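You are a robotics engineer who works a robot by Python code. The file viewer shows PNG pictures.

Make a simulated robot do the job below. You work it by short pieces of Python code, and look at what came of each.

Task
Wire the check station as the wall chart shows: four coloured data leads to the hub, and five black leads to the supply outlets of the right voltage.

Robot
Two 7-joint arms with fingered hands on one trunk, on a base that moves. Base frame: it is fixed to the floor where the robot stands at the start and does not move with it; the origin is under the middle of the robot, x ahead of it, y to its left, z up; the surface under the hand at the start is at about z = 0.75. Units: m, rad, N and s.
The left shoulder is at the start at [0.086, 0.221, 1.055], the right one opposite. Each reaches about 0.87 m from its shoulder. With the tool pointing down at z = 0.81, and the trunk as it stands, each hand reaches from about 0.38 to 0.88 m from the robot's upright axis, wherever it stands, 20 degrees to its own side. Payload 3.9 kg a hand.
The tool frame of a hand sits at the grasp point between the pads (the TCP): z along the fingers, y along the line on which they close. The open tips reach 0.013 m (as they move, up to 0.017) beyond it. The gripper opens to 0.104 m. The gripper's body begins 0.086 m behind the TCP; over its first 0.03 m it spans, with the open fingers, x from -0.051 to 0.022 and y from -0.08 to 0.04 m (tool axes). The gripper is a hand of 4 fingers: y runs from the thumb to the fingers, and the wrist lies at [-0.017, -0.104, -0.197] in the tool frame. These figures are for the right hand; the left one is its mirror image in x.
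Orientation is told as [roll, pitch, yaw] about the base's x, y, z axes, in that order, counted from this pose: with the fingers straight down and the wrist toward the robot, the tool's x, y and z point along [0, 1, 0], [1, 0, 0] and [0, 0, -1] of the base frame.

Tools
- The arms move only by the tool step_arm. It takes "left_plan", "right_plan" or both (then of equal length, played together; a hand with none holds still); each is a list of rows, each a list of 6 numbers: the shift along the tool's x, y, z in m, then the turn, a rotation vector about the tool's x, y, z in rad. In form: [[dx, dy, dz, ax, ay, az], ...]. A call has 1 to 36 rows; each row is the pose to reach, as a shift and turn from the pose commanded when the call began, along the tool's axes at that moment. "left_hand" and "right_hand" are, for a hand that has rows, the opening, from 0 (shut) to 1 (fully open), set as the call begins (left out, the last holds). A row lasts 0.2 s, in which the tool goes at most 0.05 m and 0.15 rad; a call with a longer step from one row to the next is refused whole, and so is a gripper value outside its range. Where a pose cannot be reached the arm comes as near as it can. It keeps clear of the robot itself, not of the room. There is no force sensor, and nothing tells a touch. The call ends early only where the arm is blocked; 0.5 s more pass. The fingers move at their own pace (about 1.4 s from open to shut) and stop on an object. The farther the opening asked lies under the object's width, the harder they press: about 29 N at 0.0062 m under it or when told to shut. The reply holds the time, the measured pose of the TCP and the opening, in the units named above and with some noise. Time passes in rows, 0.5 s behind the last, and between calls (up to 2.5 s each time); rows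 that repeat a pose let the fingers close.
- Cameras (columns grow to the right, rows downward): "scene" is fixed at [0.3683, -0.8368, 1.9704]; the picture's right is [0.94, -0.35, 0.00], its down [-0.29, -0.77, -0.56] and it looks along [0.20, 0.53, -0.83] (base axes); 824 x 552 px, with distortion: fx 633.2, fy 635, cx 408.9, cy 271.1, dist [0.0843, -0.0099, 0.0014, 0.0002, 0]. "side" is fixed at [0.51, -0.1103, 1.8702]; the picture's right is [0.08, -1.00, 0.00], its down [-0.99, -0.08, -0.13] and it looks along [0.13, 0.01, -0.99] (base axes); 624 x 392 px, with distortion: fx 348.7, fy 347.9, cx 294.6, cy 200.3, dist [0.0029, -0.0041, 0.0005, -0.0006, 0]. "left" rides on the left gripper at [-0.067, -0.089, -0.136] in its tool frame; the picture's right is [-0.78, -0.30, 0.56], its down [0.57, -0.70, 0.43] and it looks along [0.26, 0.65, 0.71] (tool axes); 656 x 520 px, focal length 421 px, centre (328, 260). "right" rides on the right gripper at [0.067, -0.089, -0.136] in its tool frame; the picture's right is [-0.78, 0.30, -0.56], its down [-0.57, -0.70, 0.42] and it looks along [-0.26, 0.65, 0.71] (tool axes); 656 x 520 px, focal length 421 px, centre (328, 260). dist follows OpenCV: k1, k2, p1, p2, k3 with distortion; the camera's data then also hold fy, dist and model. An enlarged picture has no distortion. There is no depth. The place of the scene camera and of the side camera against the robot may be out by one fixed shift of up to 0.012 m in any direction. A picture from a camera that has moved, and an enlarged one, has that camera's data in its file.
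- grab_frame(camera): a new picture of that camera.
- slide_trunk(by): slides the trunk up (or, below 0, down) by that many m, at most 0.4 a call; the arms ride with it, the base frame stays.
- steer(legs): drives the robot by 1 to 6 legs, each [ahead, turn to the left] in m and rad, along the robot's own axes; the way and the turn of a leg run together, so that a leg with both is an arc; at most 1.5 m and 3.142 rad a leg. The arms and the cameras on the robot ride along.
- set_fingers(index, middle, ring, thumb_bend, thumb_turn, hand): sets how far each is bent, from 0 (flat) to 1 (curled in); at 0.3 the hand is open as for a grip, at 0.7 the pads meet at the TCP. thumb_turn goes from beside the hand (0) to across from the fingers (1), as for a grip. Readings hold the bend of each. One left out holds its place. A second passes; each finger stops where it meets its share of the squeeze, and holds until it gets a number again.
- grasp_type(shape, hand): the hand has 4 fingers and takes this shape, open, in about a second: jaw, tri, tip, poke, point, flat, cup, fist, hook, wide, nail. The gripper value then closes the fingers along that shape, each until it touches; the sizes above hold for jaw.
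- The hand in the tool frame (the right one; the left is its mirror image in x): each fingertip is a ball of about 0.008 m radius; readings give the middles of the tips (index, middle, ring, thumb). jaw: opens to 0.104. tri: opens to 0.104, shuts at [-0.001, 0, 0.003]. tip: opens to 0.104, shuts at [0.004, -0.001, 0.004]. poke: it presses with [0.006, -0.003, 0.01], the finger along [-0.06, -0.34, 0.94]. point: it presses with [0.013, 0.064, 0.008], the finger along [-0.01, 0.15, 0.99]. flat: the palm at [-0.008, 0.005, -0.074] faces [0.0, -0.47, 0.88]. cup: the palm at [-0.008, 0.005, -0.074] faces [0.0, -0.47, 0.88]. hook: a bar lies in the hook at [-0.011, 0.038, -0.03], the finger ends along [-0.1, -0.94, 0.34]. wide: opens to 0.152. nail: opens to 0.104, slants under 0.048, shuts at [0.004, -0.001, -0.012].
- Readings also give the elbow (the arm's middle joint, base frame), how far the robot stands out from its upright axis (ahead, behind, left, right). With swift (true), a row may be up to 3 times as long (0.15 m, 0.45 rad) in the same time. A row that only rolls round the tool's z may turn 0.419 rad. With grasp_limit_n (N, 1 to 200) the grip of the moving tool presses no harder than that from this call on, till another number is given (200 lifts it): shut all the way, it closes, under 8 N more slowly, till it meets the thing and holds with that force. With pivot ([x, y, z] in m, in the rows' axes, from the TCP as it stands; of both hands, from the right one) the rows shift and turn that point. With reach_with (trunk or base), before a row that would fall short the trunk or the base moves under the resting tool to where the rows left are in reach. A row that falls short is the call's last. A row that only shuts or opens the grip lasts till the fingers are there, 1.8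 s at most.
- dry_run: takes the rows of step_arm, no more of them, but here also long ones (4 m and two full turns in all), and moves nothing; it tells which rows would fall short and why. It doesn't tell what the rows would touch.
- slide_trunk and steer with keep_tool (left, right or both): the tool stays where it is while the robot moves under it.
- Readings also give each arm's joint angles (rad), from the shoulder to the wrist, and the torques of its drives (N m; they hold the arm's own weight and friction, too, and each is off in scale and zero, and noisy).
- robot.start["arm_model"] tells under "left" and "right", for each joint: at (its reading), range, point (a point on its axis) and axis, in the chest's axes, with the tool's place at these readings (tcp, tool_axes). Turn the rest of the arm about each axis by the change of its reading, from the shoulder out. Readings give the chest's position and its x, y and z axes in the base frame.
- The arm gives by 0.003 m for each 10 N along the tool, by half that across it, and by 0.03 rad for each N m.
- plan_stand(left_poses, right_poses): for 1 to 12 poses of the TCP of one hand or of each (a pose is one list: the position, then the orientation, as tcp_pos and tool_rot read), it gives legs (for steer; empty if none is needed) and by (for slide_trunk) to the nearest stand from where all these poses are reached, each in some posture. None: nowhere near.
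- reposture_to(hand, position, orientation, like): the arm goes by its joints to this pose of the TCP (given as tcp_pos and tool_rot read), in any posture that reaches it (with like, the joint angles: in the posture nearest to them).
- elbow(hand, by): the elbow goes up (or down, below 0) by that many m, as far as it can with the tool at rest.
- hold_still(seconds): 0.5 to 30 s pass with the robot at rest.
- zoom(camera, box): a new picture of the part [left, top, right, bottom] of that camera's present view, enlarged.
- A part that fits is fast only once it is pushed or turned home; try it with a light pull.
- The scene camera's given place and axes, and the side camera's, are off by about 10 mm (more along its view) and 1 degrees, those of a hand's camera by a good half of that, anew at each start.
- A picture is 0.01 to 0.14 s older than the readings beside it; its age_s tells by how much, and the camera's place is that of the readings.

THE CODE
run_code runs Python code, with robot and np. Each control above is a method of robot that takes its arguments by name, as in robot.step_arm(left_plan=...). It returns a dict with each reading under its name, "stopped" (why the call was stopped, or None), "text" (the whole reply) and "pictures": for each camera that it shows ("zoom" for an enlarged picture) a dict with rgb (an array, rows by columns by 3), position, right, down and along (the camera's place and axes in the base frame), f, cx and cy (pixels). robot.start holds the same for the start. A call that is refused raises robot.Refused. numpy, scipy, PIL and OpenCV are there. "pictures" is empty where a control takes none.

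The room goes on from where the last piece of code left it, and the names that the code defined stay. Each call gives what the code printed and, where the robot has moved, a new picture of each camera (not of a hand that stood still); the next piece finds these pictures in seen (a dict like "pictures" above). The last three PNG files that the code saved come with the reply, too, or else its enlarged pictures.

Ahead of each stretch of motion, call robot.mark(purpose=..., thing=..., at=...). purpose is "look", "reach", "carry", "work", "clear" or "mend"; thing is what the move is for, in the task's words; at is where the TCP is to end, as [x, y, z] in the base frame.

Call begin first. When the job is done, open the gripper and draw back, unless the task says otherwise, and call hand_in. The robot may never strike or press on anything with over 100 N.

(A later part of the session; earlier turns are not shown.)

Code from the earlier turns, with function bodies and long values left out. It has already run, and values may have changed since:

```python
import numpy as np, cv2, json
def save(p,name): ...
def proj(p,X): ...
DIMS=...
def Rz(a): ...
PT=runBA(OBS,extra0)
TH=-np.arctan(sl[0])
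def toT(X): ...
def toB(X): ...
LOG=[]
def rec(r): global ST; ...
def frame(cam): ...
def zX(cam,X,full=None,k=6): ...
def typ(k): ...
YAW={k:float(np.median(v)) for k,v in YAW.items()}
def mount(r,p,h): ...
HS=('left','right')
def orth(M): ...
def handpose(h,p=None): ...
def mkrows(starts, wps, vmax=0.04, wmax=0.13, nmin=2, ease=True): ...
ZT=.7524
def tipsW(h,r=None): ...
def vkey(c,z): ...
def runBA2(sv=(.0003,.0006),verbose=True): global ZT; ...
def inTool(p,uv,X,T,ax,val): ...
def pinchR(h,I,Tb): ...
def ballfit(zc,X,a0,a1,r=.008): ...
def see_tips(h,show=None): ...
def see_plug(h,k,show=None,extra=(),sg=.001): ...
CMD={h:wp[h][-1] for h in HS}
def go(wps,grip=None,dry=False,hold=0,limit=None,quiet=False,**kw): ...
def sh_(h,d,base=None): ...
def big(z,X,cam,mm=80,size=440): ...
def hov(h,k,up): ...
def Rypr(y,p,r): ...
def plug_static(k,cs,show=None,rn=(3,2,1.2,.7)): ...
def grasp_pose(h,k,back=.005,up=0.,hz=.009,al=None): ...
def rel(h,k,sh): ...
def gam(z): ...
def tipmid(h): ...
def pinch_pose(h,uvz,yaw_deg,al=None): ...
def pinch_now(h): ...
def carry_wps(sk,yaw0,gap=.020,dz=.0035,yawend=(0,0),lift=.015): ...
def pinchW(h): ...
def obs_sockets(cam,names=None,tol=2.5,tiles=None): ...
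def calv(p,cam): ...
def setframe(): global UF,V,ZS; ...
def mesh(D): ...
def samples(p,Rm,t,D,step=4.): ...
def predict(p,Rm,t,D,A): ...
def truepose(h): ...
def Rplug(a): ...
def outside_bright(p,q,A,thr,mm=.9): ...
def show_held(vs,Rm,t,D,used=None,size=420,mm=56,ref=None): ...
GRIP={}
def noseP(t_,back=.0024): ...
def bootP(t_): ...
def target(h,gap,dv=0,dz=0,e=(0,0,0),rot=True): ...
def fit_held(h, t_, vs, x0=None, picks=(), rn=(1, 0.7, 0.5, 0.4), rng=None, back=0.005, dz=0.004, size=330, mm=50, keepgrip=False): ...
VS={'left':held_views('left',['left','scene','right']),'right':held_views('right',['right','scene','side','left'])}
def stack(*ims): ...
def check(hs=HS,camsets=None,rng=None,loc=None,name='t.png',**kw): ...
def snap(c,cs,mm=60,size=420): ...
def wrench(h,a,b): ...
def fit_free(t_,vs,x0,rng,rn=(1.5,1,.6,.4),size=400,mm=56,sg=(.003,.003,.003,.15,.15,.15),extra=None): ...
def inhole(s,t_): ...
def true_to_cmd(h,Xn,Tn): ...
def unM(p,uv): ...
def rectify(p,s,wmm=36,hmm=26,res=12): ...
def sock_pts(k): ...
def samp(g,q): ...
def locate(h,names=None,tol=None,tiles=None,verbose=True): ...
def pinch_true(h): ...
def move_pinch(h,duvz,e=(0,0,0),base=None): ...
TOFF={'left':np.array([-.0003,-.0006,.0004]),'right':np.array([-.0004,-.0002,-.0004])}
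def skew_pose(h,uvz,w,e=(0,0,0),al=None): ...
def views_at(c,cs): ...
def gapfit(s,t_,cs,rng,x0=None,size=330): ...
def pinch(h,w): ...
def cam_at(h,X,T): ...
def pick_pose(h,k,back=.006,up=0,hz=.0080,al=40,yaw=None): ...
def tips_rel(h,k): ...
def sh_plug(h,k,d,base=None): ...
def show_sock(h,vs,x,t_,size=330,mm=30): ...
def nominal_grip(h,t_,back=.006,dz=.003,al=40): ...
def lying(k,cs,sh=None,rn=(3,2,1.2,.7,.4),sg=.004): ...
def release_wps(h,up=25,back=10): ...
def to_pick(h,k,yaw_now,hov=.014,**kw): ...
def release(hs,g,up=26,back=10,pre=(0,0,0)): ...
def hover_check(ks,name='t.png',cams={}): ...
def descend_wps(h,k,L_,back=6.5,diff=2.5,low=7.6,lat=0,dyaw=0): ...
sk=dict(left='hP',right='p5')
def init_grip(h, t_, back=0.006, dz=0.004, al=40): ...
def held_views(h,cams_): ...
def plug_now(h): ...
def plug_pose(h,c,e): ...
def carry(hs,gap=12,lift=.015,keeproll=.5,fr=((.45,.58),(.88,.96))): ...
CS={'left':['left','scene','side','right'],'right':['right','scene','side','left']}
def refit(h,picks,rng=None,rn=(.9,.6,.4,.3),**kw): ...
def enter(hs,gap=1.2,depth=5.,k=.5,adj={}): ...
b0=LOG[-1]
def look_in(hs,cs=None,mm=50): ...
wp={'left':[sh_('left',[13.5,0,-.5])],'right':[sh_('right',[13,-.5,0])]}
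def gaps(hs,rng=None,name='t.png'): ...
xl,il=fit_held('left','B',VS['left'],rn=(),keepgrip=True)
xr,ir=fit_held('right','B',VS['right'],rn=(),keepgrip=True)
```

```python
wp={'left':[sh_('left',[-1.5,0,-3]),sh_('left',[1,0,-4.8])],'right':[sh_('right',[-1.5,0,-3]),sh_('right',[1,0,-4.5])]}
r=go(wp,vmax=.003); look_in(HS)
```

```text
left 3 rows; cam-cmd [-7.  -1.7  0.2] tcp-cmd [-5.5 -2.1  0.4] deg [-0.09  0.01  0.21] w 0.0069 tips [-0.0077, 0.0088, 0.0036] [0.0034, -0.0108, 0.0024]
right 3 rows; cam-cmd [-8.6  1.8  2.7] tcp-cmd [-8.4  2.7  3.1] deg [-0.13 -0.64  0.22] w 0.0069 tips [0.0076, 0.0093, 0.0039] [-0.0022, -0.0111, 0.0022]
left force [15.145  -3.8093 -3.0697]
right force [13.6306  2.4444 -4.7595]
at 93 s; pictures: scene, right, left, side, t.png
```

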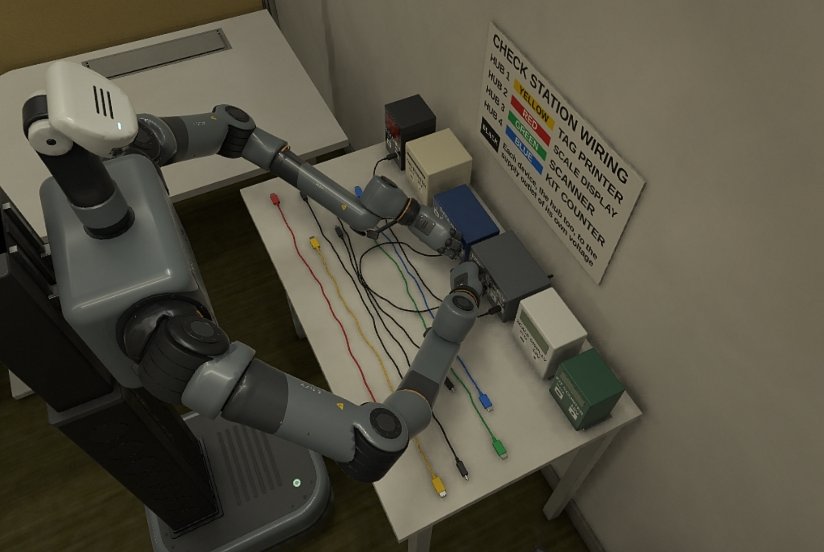

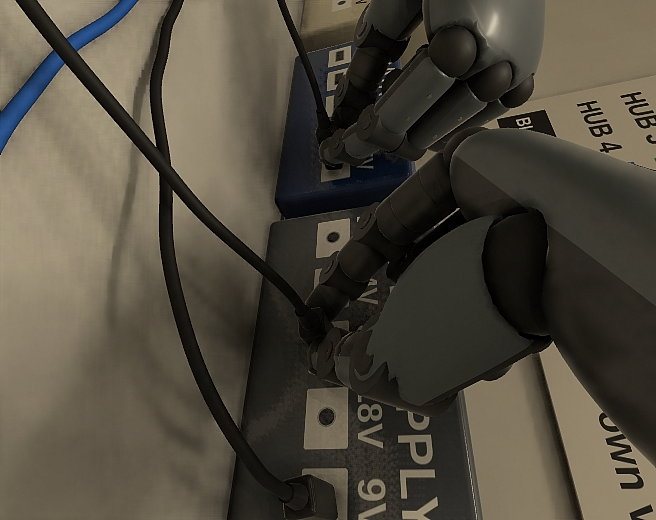

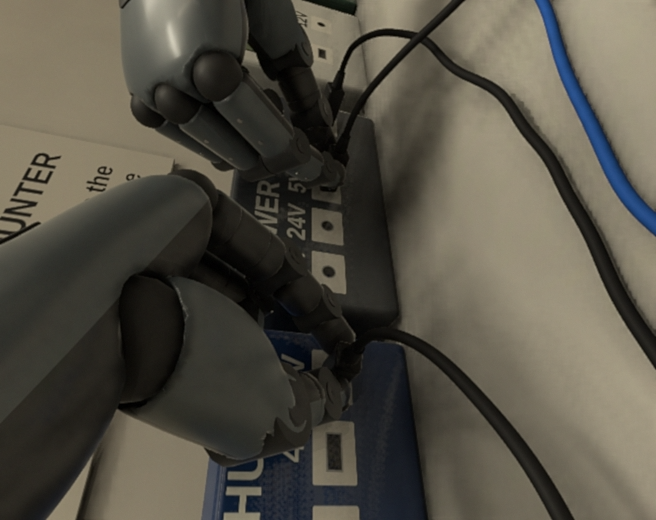

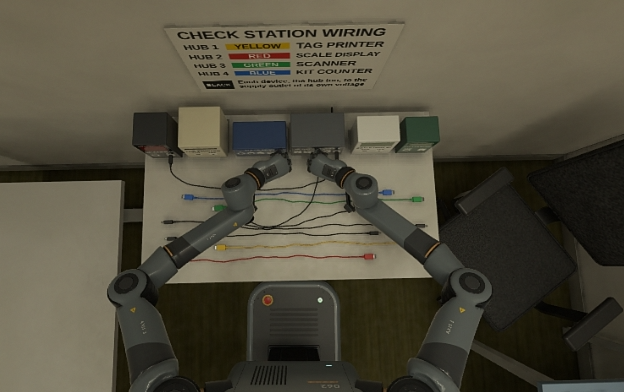

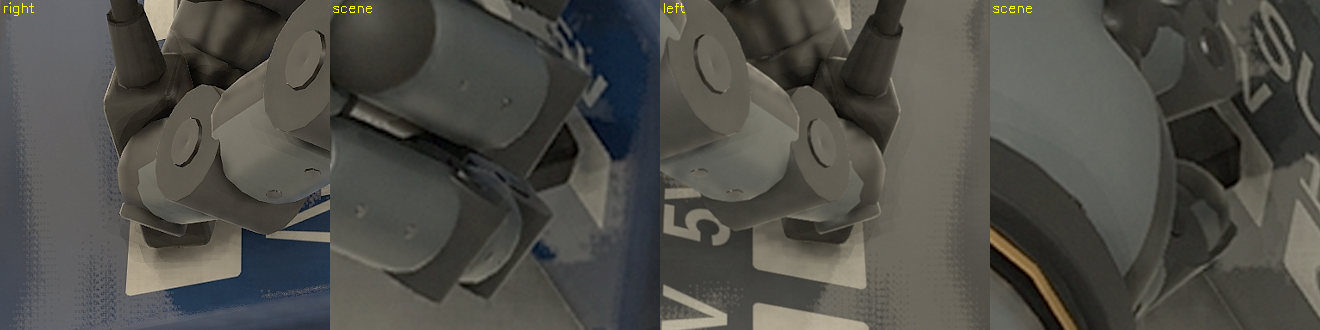

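```python
def gapfit(s,t_,cs,rng,x0=None,size=330,rn=(1.2,.8,.5,.35)):
    vs=views_at(PT[s]+toB([-.018,0,0]),cs)
    x,im=fit_free(t_,vs,np.hstack([PT[s]+toB([-.0143,0,0]),0,0,0]) if x0 is None else x0,rng,rn=rn,extra=inhole(s,t_),size=size,mm=55,sg=(.002,.002,.002,.08,.08,.2))
    print(s,'gap mm %.2f'%(-(toT(x[:3]+Rplug(x[3:])@[.0137,0,0])-toT(PT[s]))[0]*1000),'angles',np.round(np.degrees(x[3:]),1)); return x,im
gaps(HS,{'left':{'right':(-23,14,40),'scene':(11,14,0)},'right':{'left':(-23,14,35),'scene':(9,14,0)}})
```

```text
left force [15.145  -3.8093 -3.0697]
hP gap mm 0.33 angles [ 0.6  4.5 -3.2]
right force [13.6306  2.4444 -4.7595]
p5 gap mm 0.31 angles [-1.6  1.5  0.7]
at 93 s; pictures: t.png
```

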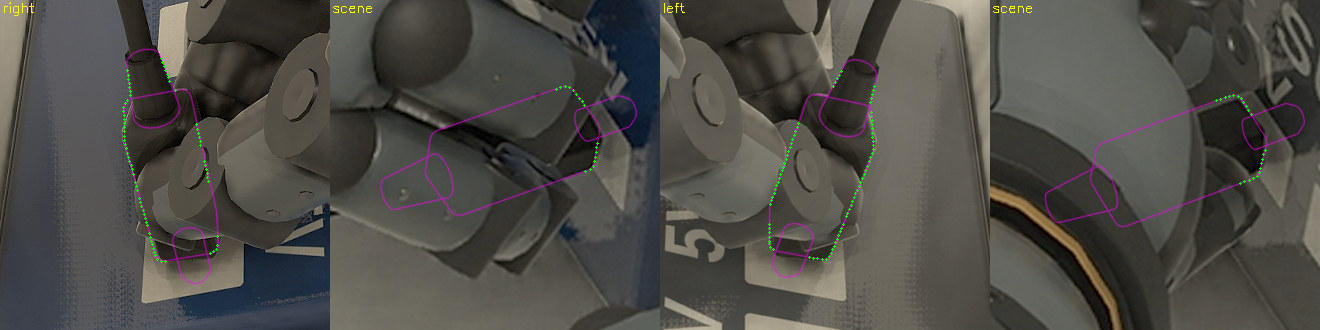

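```python
def pull(hs,free,extra=2.2):
    wp={}
    for h in hs:
        d=toT((handpose(h)[0]+np.array(ST[h+'_tcp_pos']))/2-CMD[h][0])*1000-np.array(free[h]); wp[h]=[sh_(h,[d[0]-extra,d[1]*.8,d[2]*.85])]
    robot.mark(purpose='work',thing='light pull on the plugged-in lead',at=wp[hs[0]][-1][0].tolist())
    return go(wp,vmax=.006)
FREE={'left':[0,0,-3.7],'right':[0,1.8,-.8]}
r=pull(HS,FREE)
gaps(HS,{'left':{'right':(-23,14,40),'scene':(11,14,0)},'right':{'left':(-23,14,35),'scene':(9,14,0)}})
```

```text
left 2 rows; cam-cmd [-0.4  0.4 -3.7] tcp-cmd [ 1.1  0.2 -2.5] deg [-0.01 -0.07  0.46] w 0.0068 tips [-0.0077, 0.0088, 0.0036] [0.0034, -0.0108, 0.0024]
right 2 rows; cam-cmd [ 0.8  3.3 -0.8] tcp-cmd [ 1.5  1.8 -0.1] deg [-0.14 -0.68 -0.01] w 0.0068 tips [0.0076, 0.0093, 0.0039] [-0.0021, -0.01, 0.0014]
left force [ 3.0514 -2.2277 -0.5521]
hP gap mm -0.08 angles [-1.4  3.7 -3.1]
right force [-3.0872 -0.7482 -0.2826]
p5 gap mm 0.51 angles [-2.9  1.5 -0.1]
at 94 s; pictures: scene, side, t.png
```

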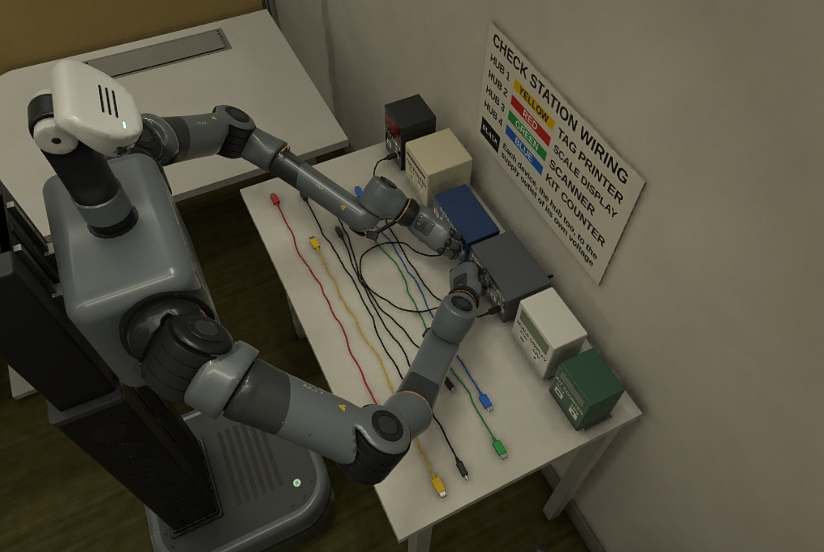

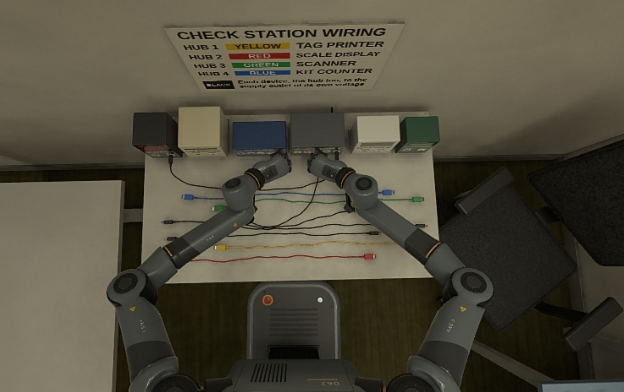

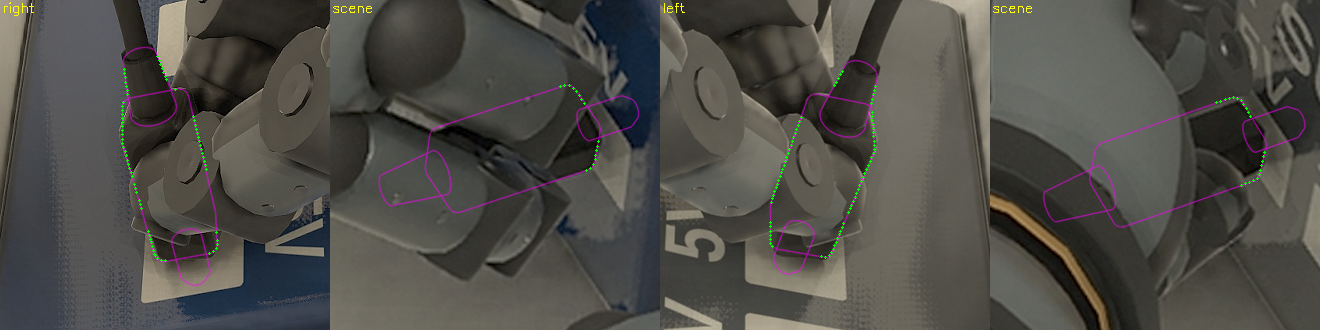

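```python
YAW['bL']=TH+np.radians(83); YAW['bR']=TH+np.radians(-90)
sh=[]; lying('bL',['side'],sh); lying('bR',['scene','side'],sh)
def topview(cam,c,wmm=110,hmm=80,res=4,z=.0025):
    p=calv(zX(cam,c),cam); a=(np.arange(wmm*res)+.5)/res-wmm/2; b=(np.arange(hmm*res)+.5)/res-hmm/2; A_,B_=np.meshgrid(a,b)
    W=np.array([c[0],c[1],ZT+z])+toB(np.stack([-B_,-A_,0*A_],-1).reshape(-1,3)/1000); q=proj(p,W).astype(np.float32).reshape(len(b),len(a),2)
    im=gam(cv2.remap(p['rgb'],q[...,0],q[...,1],cv2.INTER_CUBIC))
    for d in (-30,-20,-10,0,10,20,30): cv2.line(im,(0,int((hmm/2-d)*res)),(12,int((hmm/2-d)*res)),(255,255,0)); cv2.putText(im,str(d),(14,int((hmm/2-d)*res)+4),0,.35,(255,255,0))
    return im
save(stack(np.hstack(sh),np.hstack([topview('side',PT['bL']),topview('side',PT['bR'])])),'t.png')
```

```text
bL [0.6691 0.1741 0.7553] shift [ 0.8 -0.6  0. ] yaw 83.7
bR [ 0.6708 -0.4698  0.7549] shift [ 0.1 -0.8 -0.4] yaw -90.1
at 94 s; pictures: t.png
```

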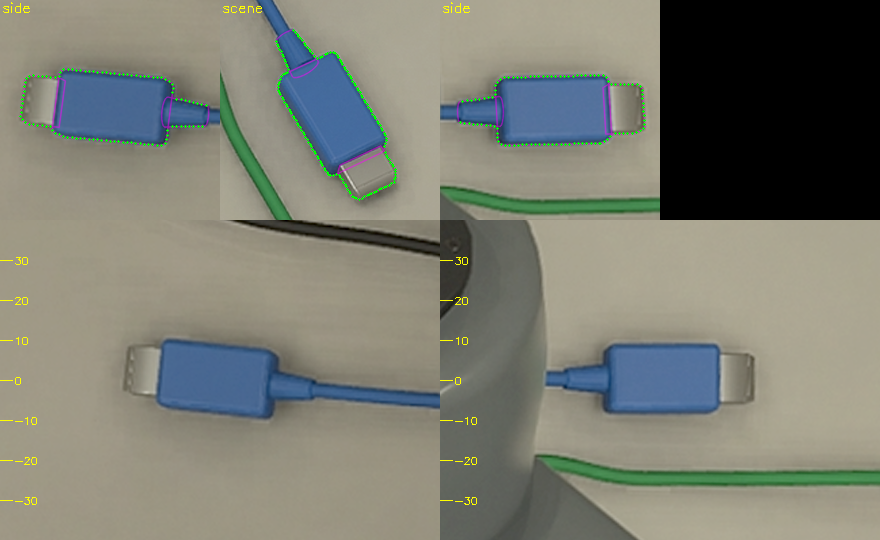

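```python
def pinch(h,w):
    s=1 if h=='right' else -1
    if w>.014: I,Tb=np.array([s*.008,w/2+.0068,.0043]),np.array([-s*.0003,-w/2-.0082,.0030])
    else: I,Tb=np.array([s*.0082,w/2+.0046,.0041]),np.array([-s*.0006,-w/2-.006,.0032])
    return I+TOFF[h],Tb+TOFF[h]
def to_pick(h,k,yaw_now,hov=.014,zm=.835,**kw):
    X,T=CMD[h]; p0=toT(X+T@tipmid(h)); p1=toT(PT[k]); y1=np.degrees(YAW[k]-TH); w=DIMS[typ(k)]['W']
    pm=(p0+p1)/2; pm[0]=min(pm[0],.725); pm[2]=zm
    a=pick_pose(h,k,up=hov+.024,**kw)
    return [skew_pose(h,pm,w,((yaw_now+y1)/2,0,0),np.radians(40)),a,pick_pose(h,k,up=hov,**kw)]
release(HS,.24,up=28,back=12,pre=(1,0,0))
OFF={'left':np.array([.8,-.6,-3.5]),'right':np.array([.2,1.5,-.8])}
ks=dict(left='bL',right='bR')
wp={h:to_pick(h,ks[h],0,back=.007) for h in HS}
robot.mark(purpose='reach',thing='blue data lead',at=wp['left'][-1][0].tolist())
r=go(wp)
TR=hover_check(ks)
```

```text
left 5 rows; cam-cmd [ 0.7  0.8 -2.9] tcp-cmd [ 1.2  0.2 -4.2] deg [-0.13 -0.03  0.21] w 0.0237 tips [-0.0083, 0.0183, 0.0039] [-0.0001, -0.0208, 0.0036]
right 5 rows; cam-cmd [-1.7  2.1 -1.4] tcp-cmd [-1.6  2.3 -1.8] deg [-0.23 -0.55  0.08] w 0.0244 tips [0.0076, 0.0199, 0.0041] [-0.0002, -0.0217, 0.0029]
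left 17 rows; cam-cmd [ 1.4 -0.3 -3.8] tcp-cmd [ 1.1 -1.  -5.3] deg [-0.12  0.18  0.07] w 0.0237 tips [-0.0083, 0.0183, 0.0039] [-0.0001, -0.0208, 0.0036]
right 17 rows; cam-cmd [0.8 1.5 0.3] tcp-cmd [ 1.3  0.8 -1.6] deg [ 0.12 -0.49  0.25] w 0.0243 tips [0.0076, 0.0199, 0.0041] [-0.0002, -0.0217, 0.0029]
left located scP:16/0.03 prD:24/0.02 prP:20/0.10 shift [-0.45  0.48  0.15] mrad [-0.6 -0.8 -0.3]
bL seen shift [-0.3  0.2  0.1] along ray -1.0 yaw 83.9 was 83.7
left tips seen [-0.0087  0.0189  0.0036] [-0.0007 -0.0213  0.0041] read [-0.0083  0.0183  0.0039] [-0.0001 -0.0208  0.0036]
left tips (fwd,left,height) [[-6.3, -20.6, 23.4], [-6.9, 20.2, 20.3]] mid [-6.6 -0.2 21.9] true-cmd [ 0.9  0.3 -3.5]
right located sdD:15/0.02 sdP:20/0.09 kcP:11/0.06 shift [ 0.13 -0.01 -1.03] mrad [-0.  -0.2 -0.1]
bR seen shift [-0.2 -0.1  0.1] along ray -0.1 yaw -89.7 was -90.1
right tips seen [0.0075 0.0199 0.004 ] [-0.0002 -0.0222  0.0032] read [0.0076 0.0199 0.0041] [-0.0002 -0.0217  0.0029]
right tips (fwd,left,height) [[-6.1, 21.9, 23.1], [-7.9, -20.7, 20.0]] mid [-7.   0.6 21.6] true-cmd [ 0.9  1.5 -0.8]
at 101 s; pictures: scene, right, left, side, t.png
```

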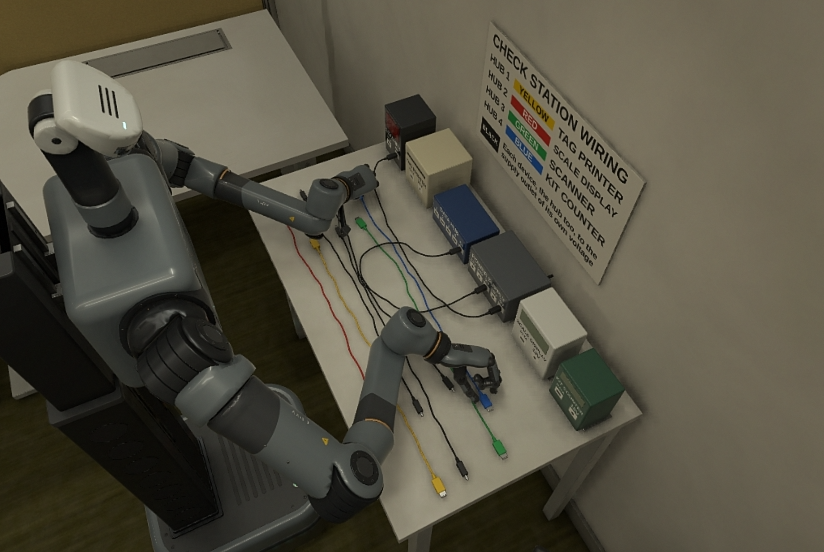

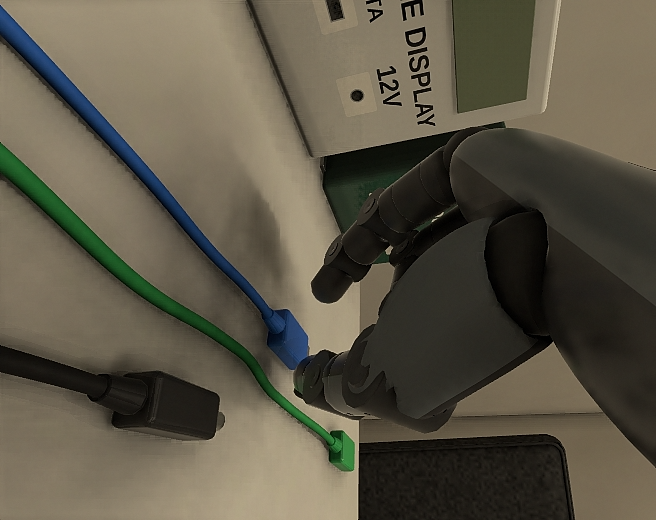

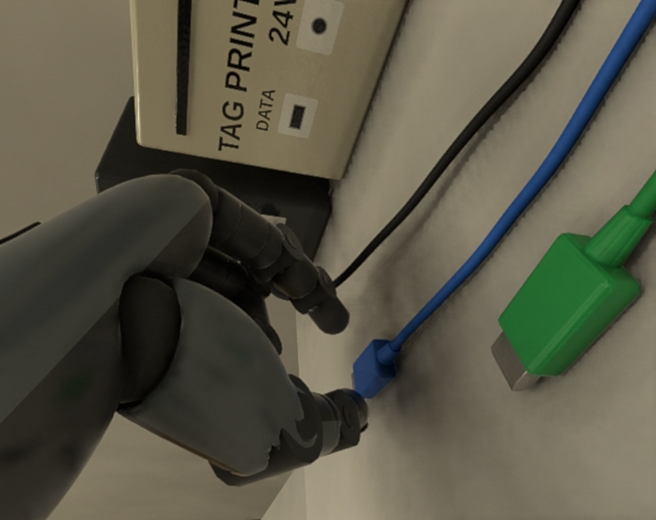

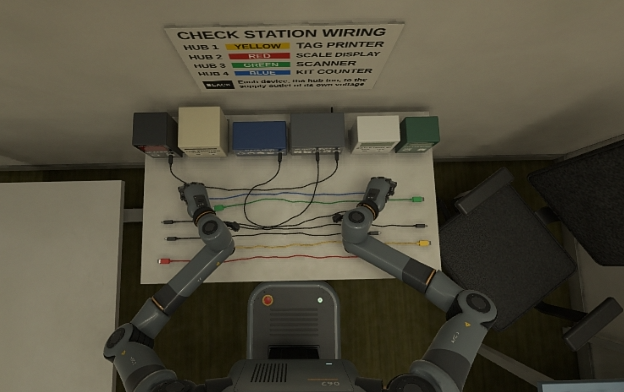

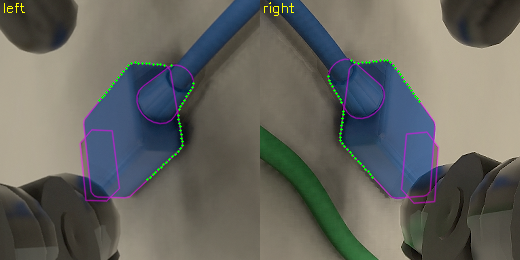

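```python
import inspect
print(OFF,TOFF,FREE,TR,CS,DIMS)
print({k:(np.round(toT(PT[k]),4).tolist(),round(np.degrees(YAW[k]-TH),1)) for k in YAW})
print(ST.keys())
print(ST['left_fingertips'],ST['right_fingertips'])
```

```text
{'left': array([ 0.8, -0.6, -3.5]), 'right': array([ 0.2,  1.5, -0.8])} {'left': array([-0.0003, -0.0006,  0.0004]), 'right': array([-0.0004, -0.0002, -0.0004])} {'left': [0, 0, -3.7], 'right': [0, 1.8, -0.8]} {'left': array([[ -6.254 , -20.6341,  23.3899],
       [ -6.9154,  20.1626,  20.3288]]), 'right': array([[ -6.0959,  21.9412,  23.1274],
       [ -7.907 , -20.7256,  20.0124]])} {'left': ['left', 'scene', 'side', 'right'], 'right': ['right', 'scene', 'side', 'left']} {'U': {'L': 0.0274, 'W': 0.0166, 'H': 0.0087, 'r': 0.0015, 'nl': 0.009, 'nw': 0.012, 'nh': 0.0045, 'nr': 0.001, 'bl': 0.01, 'b0': 0.00385, 'b1': 0.0027, 't': 'U', 'cl': 0.0015, 'cs': 0.001}, 'B': {'L': 0.0274, 'W': 0.0114, 'H': 0.0112, 'r': 0.0015, 'nl': 0.0093, 'nw': 0.0055, 'nh': 0.0055, 'nr': 0.0025, 'bl': 0.01, 'b0': 0.00385, 'b1': 0.0027, 't': 'B', 'cl': 0.0015, 'cs': 0.001}}
{'k1L': ([0.7809, 0.2261, 0.7567], np.float64(42.1)), 'k1R': ([0.7243, -0.5293, 0.7565], np.float64(-78.0)), 'k2R': ([0.7031, -0.3961, 0.7565], np.float64(-88.3)), 'bL': ([0.6691, 0.1741, 0.7553], np.float64(83.7)), 'bR': ([0.6708, -0.4698, 0.7549], np.float64(-90.1)), 'gL': ([0.6457, 0.0807, 0.7551], np.float64(90.1)), 'gR': ([0.6459, -0.5638, 0.7551], np.float64(-89.3)), 'k3L': ([0.5892, 0.2385, 0.7565], np.float64(93.0)), 'k3R': ([0.6209, -0.4054, 0.7564], np.float64(-86.7)), 'k4L': ([0.5716, 0.0751, 0.7564], np.float64(89.2)), 'k4R': ([0.5597, -0.5694, 0.7563], np.float64(-90.5)), 'k5L': ([0.5359, 0.2249, 0.7565], np.float64(91.2)), 'k5R': ([0.5398, -0.4196, 0.7564], np.float64(-89.0)), 'yL': ([0.5049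, 0.0679, 0.7552], np.float64(90.5)), 'yR': ([0.5046, -0.5772, 0.7554], np.float64(-89.4)), 'rR': ([0.4661, -0.3998, 0.7552], np.float64(-89.3)), 'k2L': ([0.6901, 0.2498, 0.7566], np.float64(91.5)), 'rL': ([0.4649, 0.2459, 0.7568], np.float64(90.5))}
dict_keys(['stopped', 'text', 'clock', 'left_tcp_pos', 'left_tool_rot', 'left_width', 'left_shape', 'left_bend', 'left_fingertips', 'left_joint angles', 'left_joint torques', 'left_elbow', 'right_tcp_pos', 'right_tool_rot', 'right_width', 'right_shape', 'right_bend', 'right_fingertips', 'right_joint angles', 'right_joint torques', 'right_elbow', "left joints allow a turn about the tool's z of", "right joints allow a turn about the tool's z of", 'trunk travel left (down, up)', 'robot x, y, heading', 'stands out', 'chest position', 'chest axes', 'pictures'])
[[-0.0083, 0.0183, 0.0039], [0.0112, -0.0024, -0.0461], [0.0302, -0.0072, -0.0545], [-0.0001, -0.0208, 0.0036]] [[0.0076, 0.0199, 0.0041], [-0.0108, -0.0037, -0.0462], [-0.0303, -0.0068, -0.0544], [-0.0002, -0.0217, 0.0029]]
at 101 s; pictures: none, as the robot has not moved
```

```python
a=robot.grab_frame(camera='side')['pictures']['side']['rgb']; b=robot.grab_frame(camera='scene')['pictures']['scene']['rgb']
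z=robot.zoom(camera='side',box=[110,60,510,310])['pictures']['zoom']['rgb']
save(b,'a.png'); save(cv2.resize(z,None,fx=1.6,fy=1.6,interpolation=cv2.INTER_CUBIC),'b.png')
save(np.hstack([frame('left')['rgb'],frame('right')['rgb']]),'t.png')
```

```text
at 101 s; pictures: a.png, b.png, t.png
```

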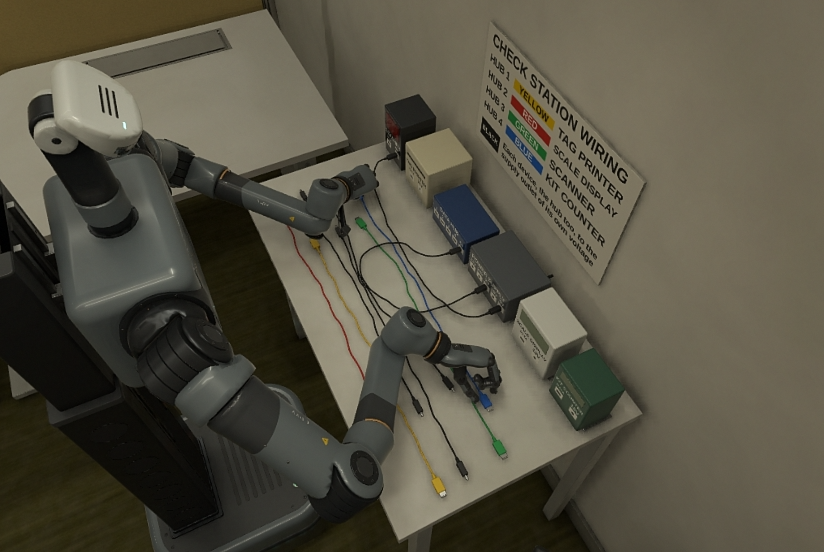

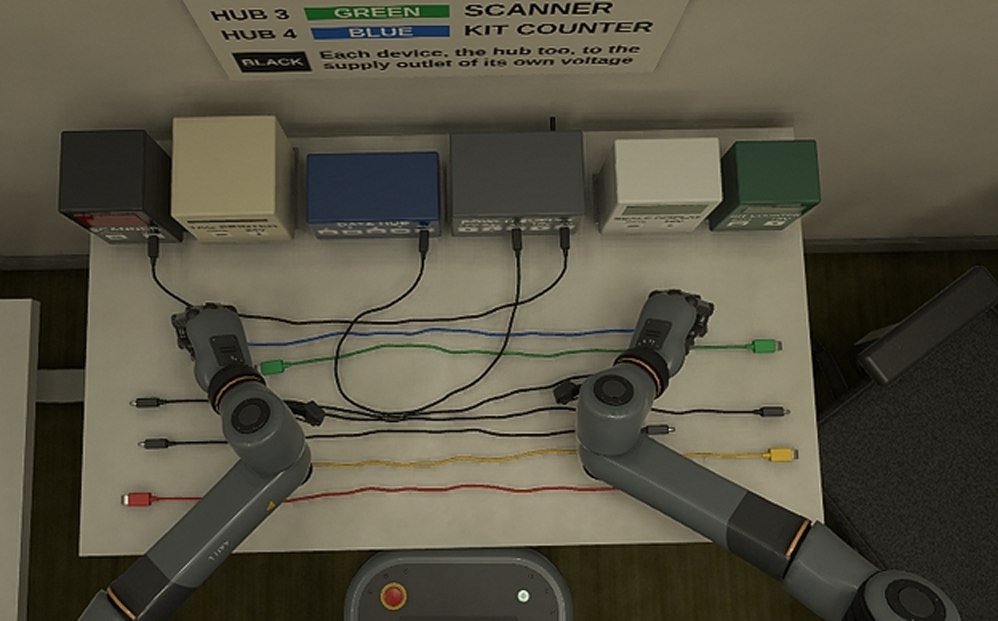

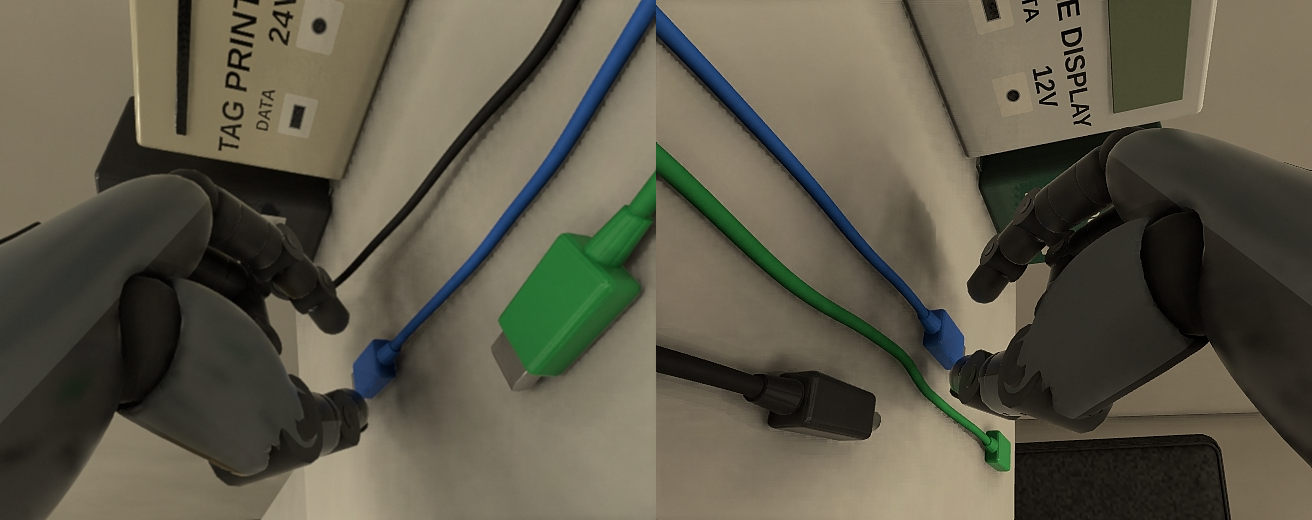

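```python
b0=LOG[-1]
wp={h:descend_wps(h,ks[h],TR[h],back=6,diff=1.0,low=8.2) for h in HS}
robot.mark(purpose='reach',thing='blue data lead, both plugs',at=wp['left'][-1][0].tolist())
go(wp,vmax=.012)
for h in HS:
    locate(h); TR[h]=tips_rel(h,ks[h]); print(wrench(h,b0,LOG[-1])[0])
save(stack(*[snap(PT[ks[h]],[h,'scene','left' if h=='right' else 'right'],mm=60,size=330) for h in HS]),'t.png')
```

```text
left roll 2.9 d [  0.6   0.2 -13.2]
right roll -2.8 d [  1.   -0.6 -12.9]
left 2 rows; cam-cmd [ 0.7 -1.3 -1.4] tcp-cmd [-0.4 -1.1 -2.8] deg [-0.13 -0.09  0.13] w 0.0238 tips [-0.0083, 0.0183, 0.0039] [-0.0001, -0.0208, 0.0036]
right 2 rows; cam-cmd [1.4 2.5 0.5] tcp-cmd [0.5 2.  2.1] deg [-0.1  -0.43  0.25] w 0.0243 tips [0.0076, 0.0199, 0.0041] [0.0, -0.0196, 0.0027]
left located prD:24/0.02 prP:20/0.10 shift [-0.72  0.58 -0.87] mrad [-0.5  0.2 -0.1]
left tips seen [-0.0087  0.0189  0.0036] [-0.0003 -0.0211  0.0038] read [-0.0083  0.0183  0.0039] [-0.0001 -0.0208  0.0036]
left tips (fwd,left,height) [[-6.7, -19.6, 10.5], [-7.2, 21.2, 9.8]] mid [-7.   0.8 10.1] true-cmd [-0.1 -0.6 -2.3]
[-0.6945 -0.3657 -1.5349]
right located sdP:20/0.09 shift [-0.72 -0.63  0.38] mrad [-0.5 -0.2 -0. ]
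right tips seen [0.0075 0.02   0.004 ] [-0.0011 -0.0213  0.0031] read [0.0076 0.0199 0.0041] [ 0.     -0.0196  0.0027]
right tips (fwd,left,height) [[-5.4, 21.1, 10.8], [-6.4, -21.1, 10.7]] mid [-5.9 -0.  10.8] true-cmd [0.6 1.8 0.9]
[-0.6049 -0.3579 -2.5989]
at 102 s; pictures: scene, right, left, side, t.png
```

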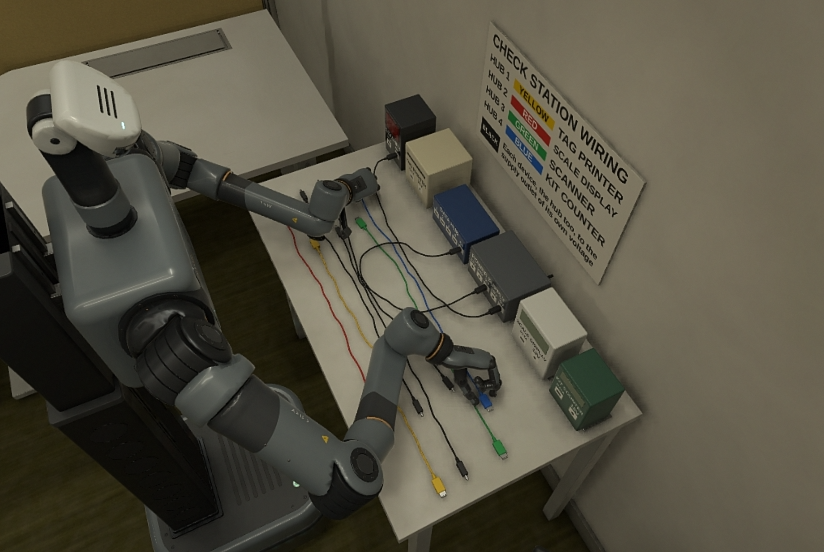

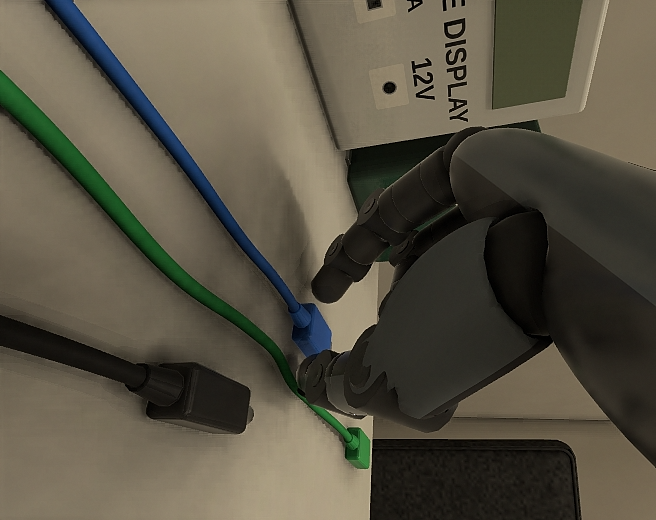

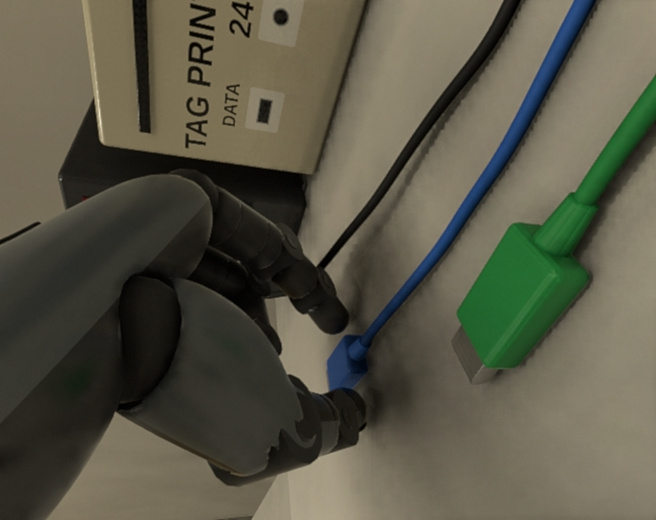

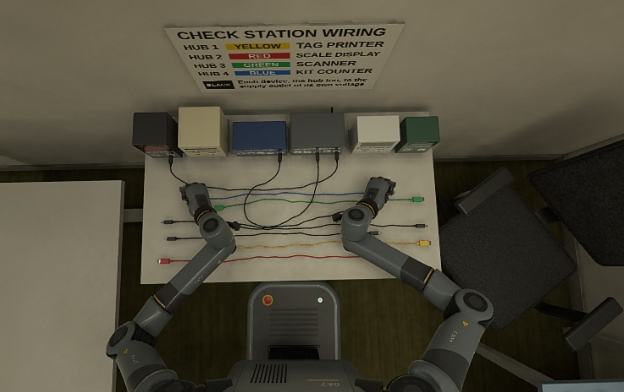

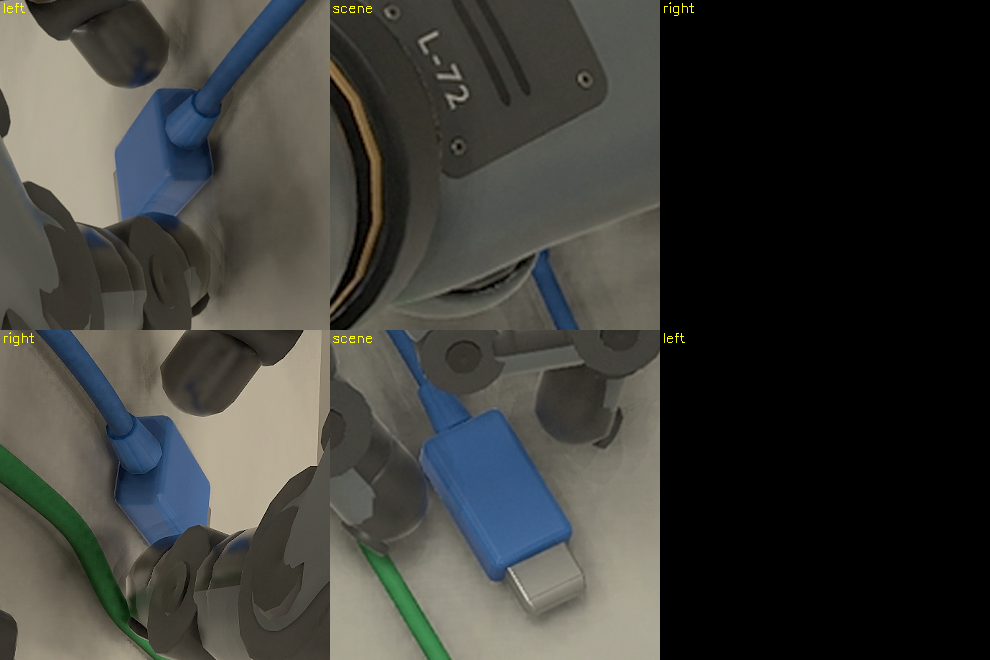

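```python
wp={'left':[sh_('left',[0,0,-1.3])],'right':[sh_('right',[0,0,-1.8])]}
go(wp,grip={h:0 for h in HS},limit=10,vmax=.012,hold=3)
for h in HS:
    locate(h); TR[h]=tips_rel(h,ks[h]); print(wrench(h,b0,LOG[-1])[0])
save(stack(*[snap(PT[ks[h]],[h,'scene'],mm=60,size=330) for h in HS]),'t.png')
```

```text
left 2 rows; cam-cmd [ 1.4 -3.1 -1.6] tcp-cmd [ 1.7  0.1 -1.3] deg [-0.27 -0.3   0.13] w 0.0108 tips [-0.0074, 0.0093, 0.0033] [0.0025, -0.009, 0.0014]
right 2 rows; cam-cmd [0.3 1.5 3. ] tcp-cmd [0.6 0.9 2.1] deg [-0.1  -0.63  0.16] w 0.007 tips [0.0074, 0.0118, 0.0058] [-0.0019, -0.0129, 0.0036]
left located scP:8/0.19 prD:24/0.03 prP:20/0.13 shift [-0.32  1.95  1.08] mrad [-0.6 -0.9 -0.3]
left tips seen [-0.0074  0.0094  0.0032] [ 0.0021 -0.0084  0.0013] read [-0.0074  0.0093  0.0033] [ 0.0025 -0.009   0.0014]
left tips (fwd,left,height) [[-7.9, -11.3, 10.8], [-5.1, 8.3, 15.6]] mid [-6.5 -1.5 13.2] true-cmd [ 1.1 -1.  -0.4]
[-2.6238 -0.9274 -5.435 ]
right located sdP:20/0.07 shift [-0.   -0.34 -1.1 ] mrad [-0.3 -0.6 -0.2]
right tips seen [0.0075 0.0119 0.0057] [-0.0024 -0.0134  0.0036] read [0.0074 0.0118 0.0058] [-0.0019 -0.0129  0.0036]
right tips (fwd,left,height) [[-4.9, 12.9, 7.4], [-3.1, -14.1, 11.3]] mid [-4.  -0.6  9.4] true-cmd [0.2 1.1 1.8]
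[-0.5547 -0.4367 -3.5983]
at 104 s; pictures: scene, right, left, side, t.png
```

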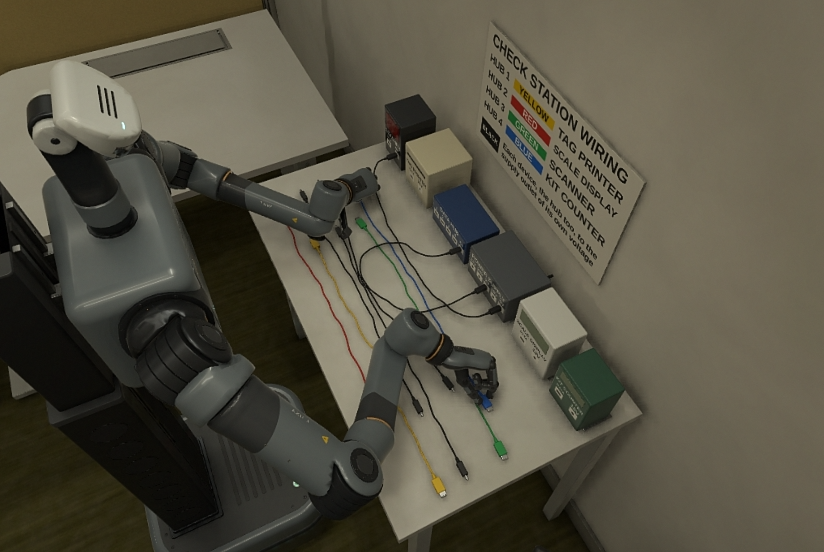

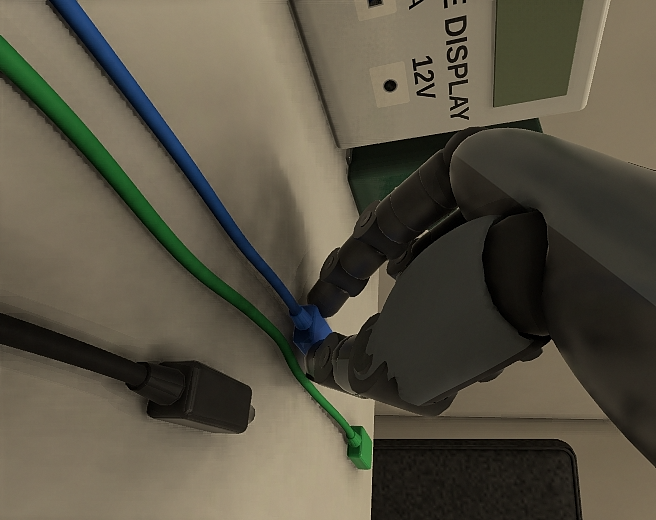

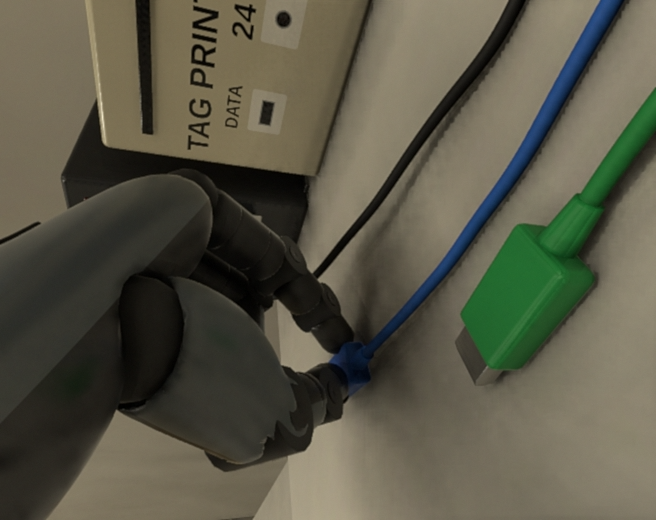

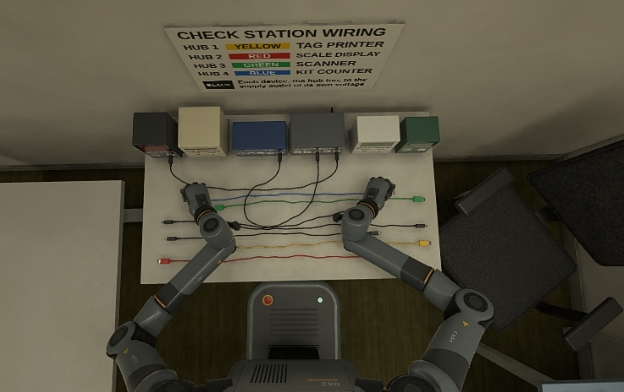

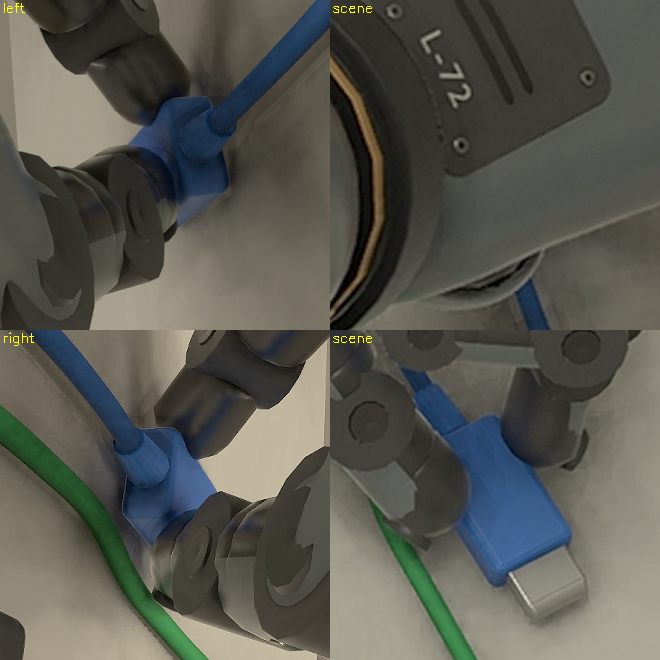

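```python
save(stack(snap(PT['bR'],['right','scene'],mm=45,size=600),snap(PT['bL'],['left','side'],mm=45,size=600)),'t.png')
print(ST['left_bend'],ST['right_bend'])
print(robot.start['text'][:3000])
```

```text
[0.7, 0.99, 1.0, 0.65, 1.0] [0.66, 0.99, 1.0, 0.67, 1.0]
clock: 0.0
left_tcp_pos: [0.5723, 0.2014, 1.0381]
left_tool_rot: [0.0, 0.002, 0.002]
left_width: 0.1038
left_shape: jaw
left_bend: [0.3, 0.3, 0.3, 0.3, 0.98]
left_fingertips: [[-0.0122, 0.059, 0.0026], [0.011, 0.0596, 0.0037], [0.0351, 0.0607, 0.0001], [-0.0001, -0.0595, 0.0014]]
left_joint angles: [0.932, 0.815, -0.26, 2.047, 0.88, -1.969, 0.798]
left_joint torques: [16.54, 4.95, 6.42, 0.49, -0.8, 0.61, 0.01]
left_elbow: [0.3106, 0.389, 0.9728]
right_tcp_pos: [0.5478, -0.2042, 1.0569]
right_tool_rot: [0.0, 0.0, -0.003]
right_width: 0.1038
right_shape: jaw
right_bend: [0.3, 0.3, 0.3, 0.3, 0.98]
right_fingertips: [[0.0119, 0.0587, 0.0027], [-0.011, 0.0599, 0.0041], [-0.035, 0.0585, -0.0004], [0.0004, -0.0597, 0.0006]]
right_joint angles: [1.433, 1.513, -0.918, 2.176, 1.447, -1.436, 1.047]
right_joint torques: [11.22, 3.4, 8.06, -2.67, -1.35, 0.25, -0.01]
right_elbow: [0.2166, -0.4668, 1.1428]
trunk travel left (down, up): [-0.5, 0.44]
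robot x, y, heading: [0.0008, -0.0005, -0.006]
stands out: [0.65, 0.235, 0.467, 0.536]
chest position: [-0.0006, 0.0003, 1.0472]
chest axes: [[1.0, 0.0, -0.0002], [0.0, 1.0, 0.0], [0.0002, 0.0, 1.0]]
at 104 s; pictures: t.png
```

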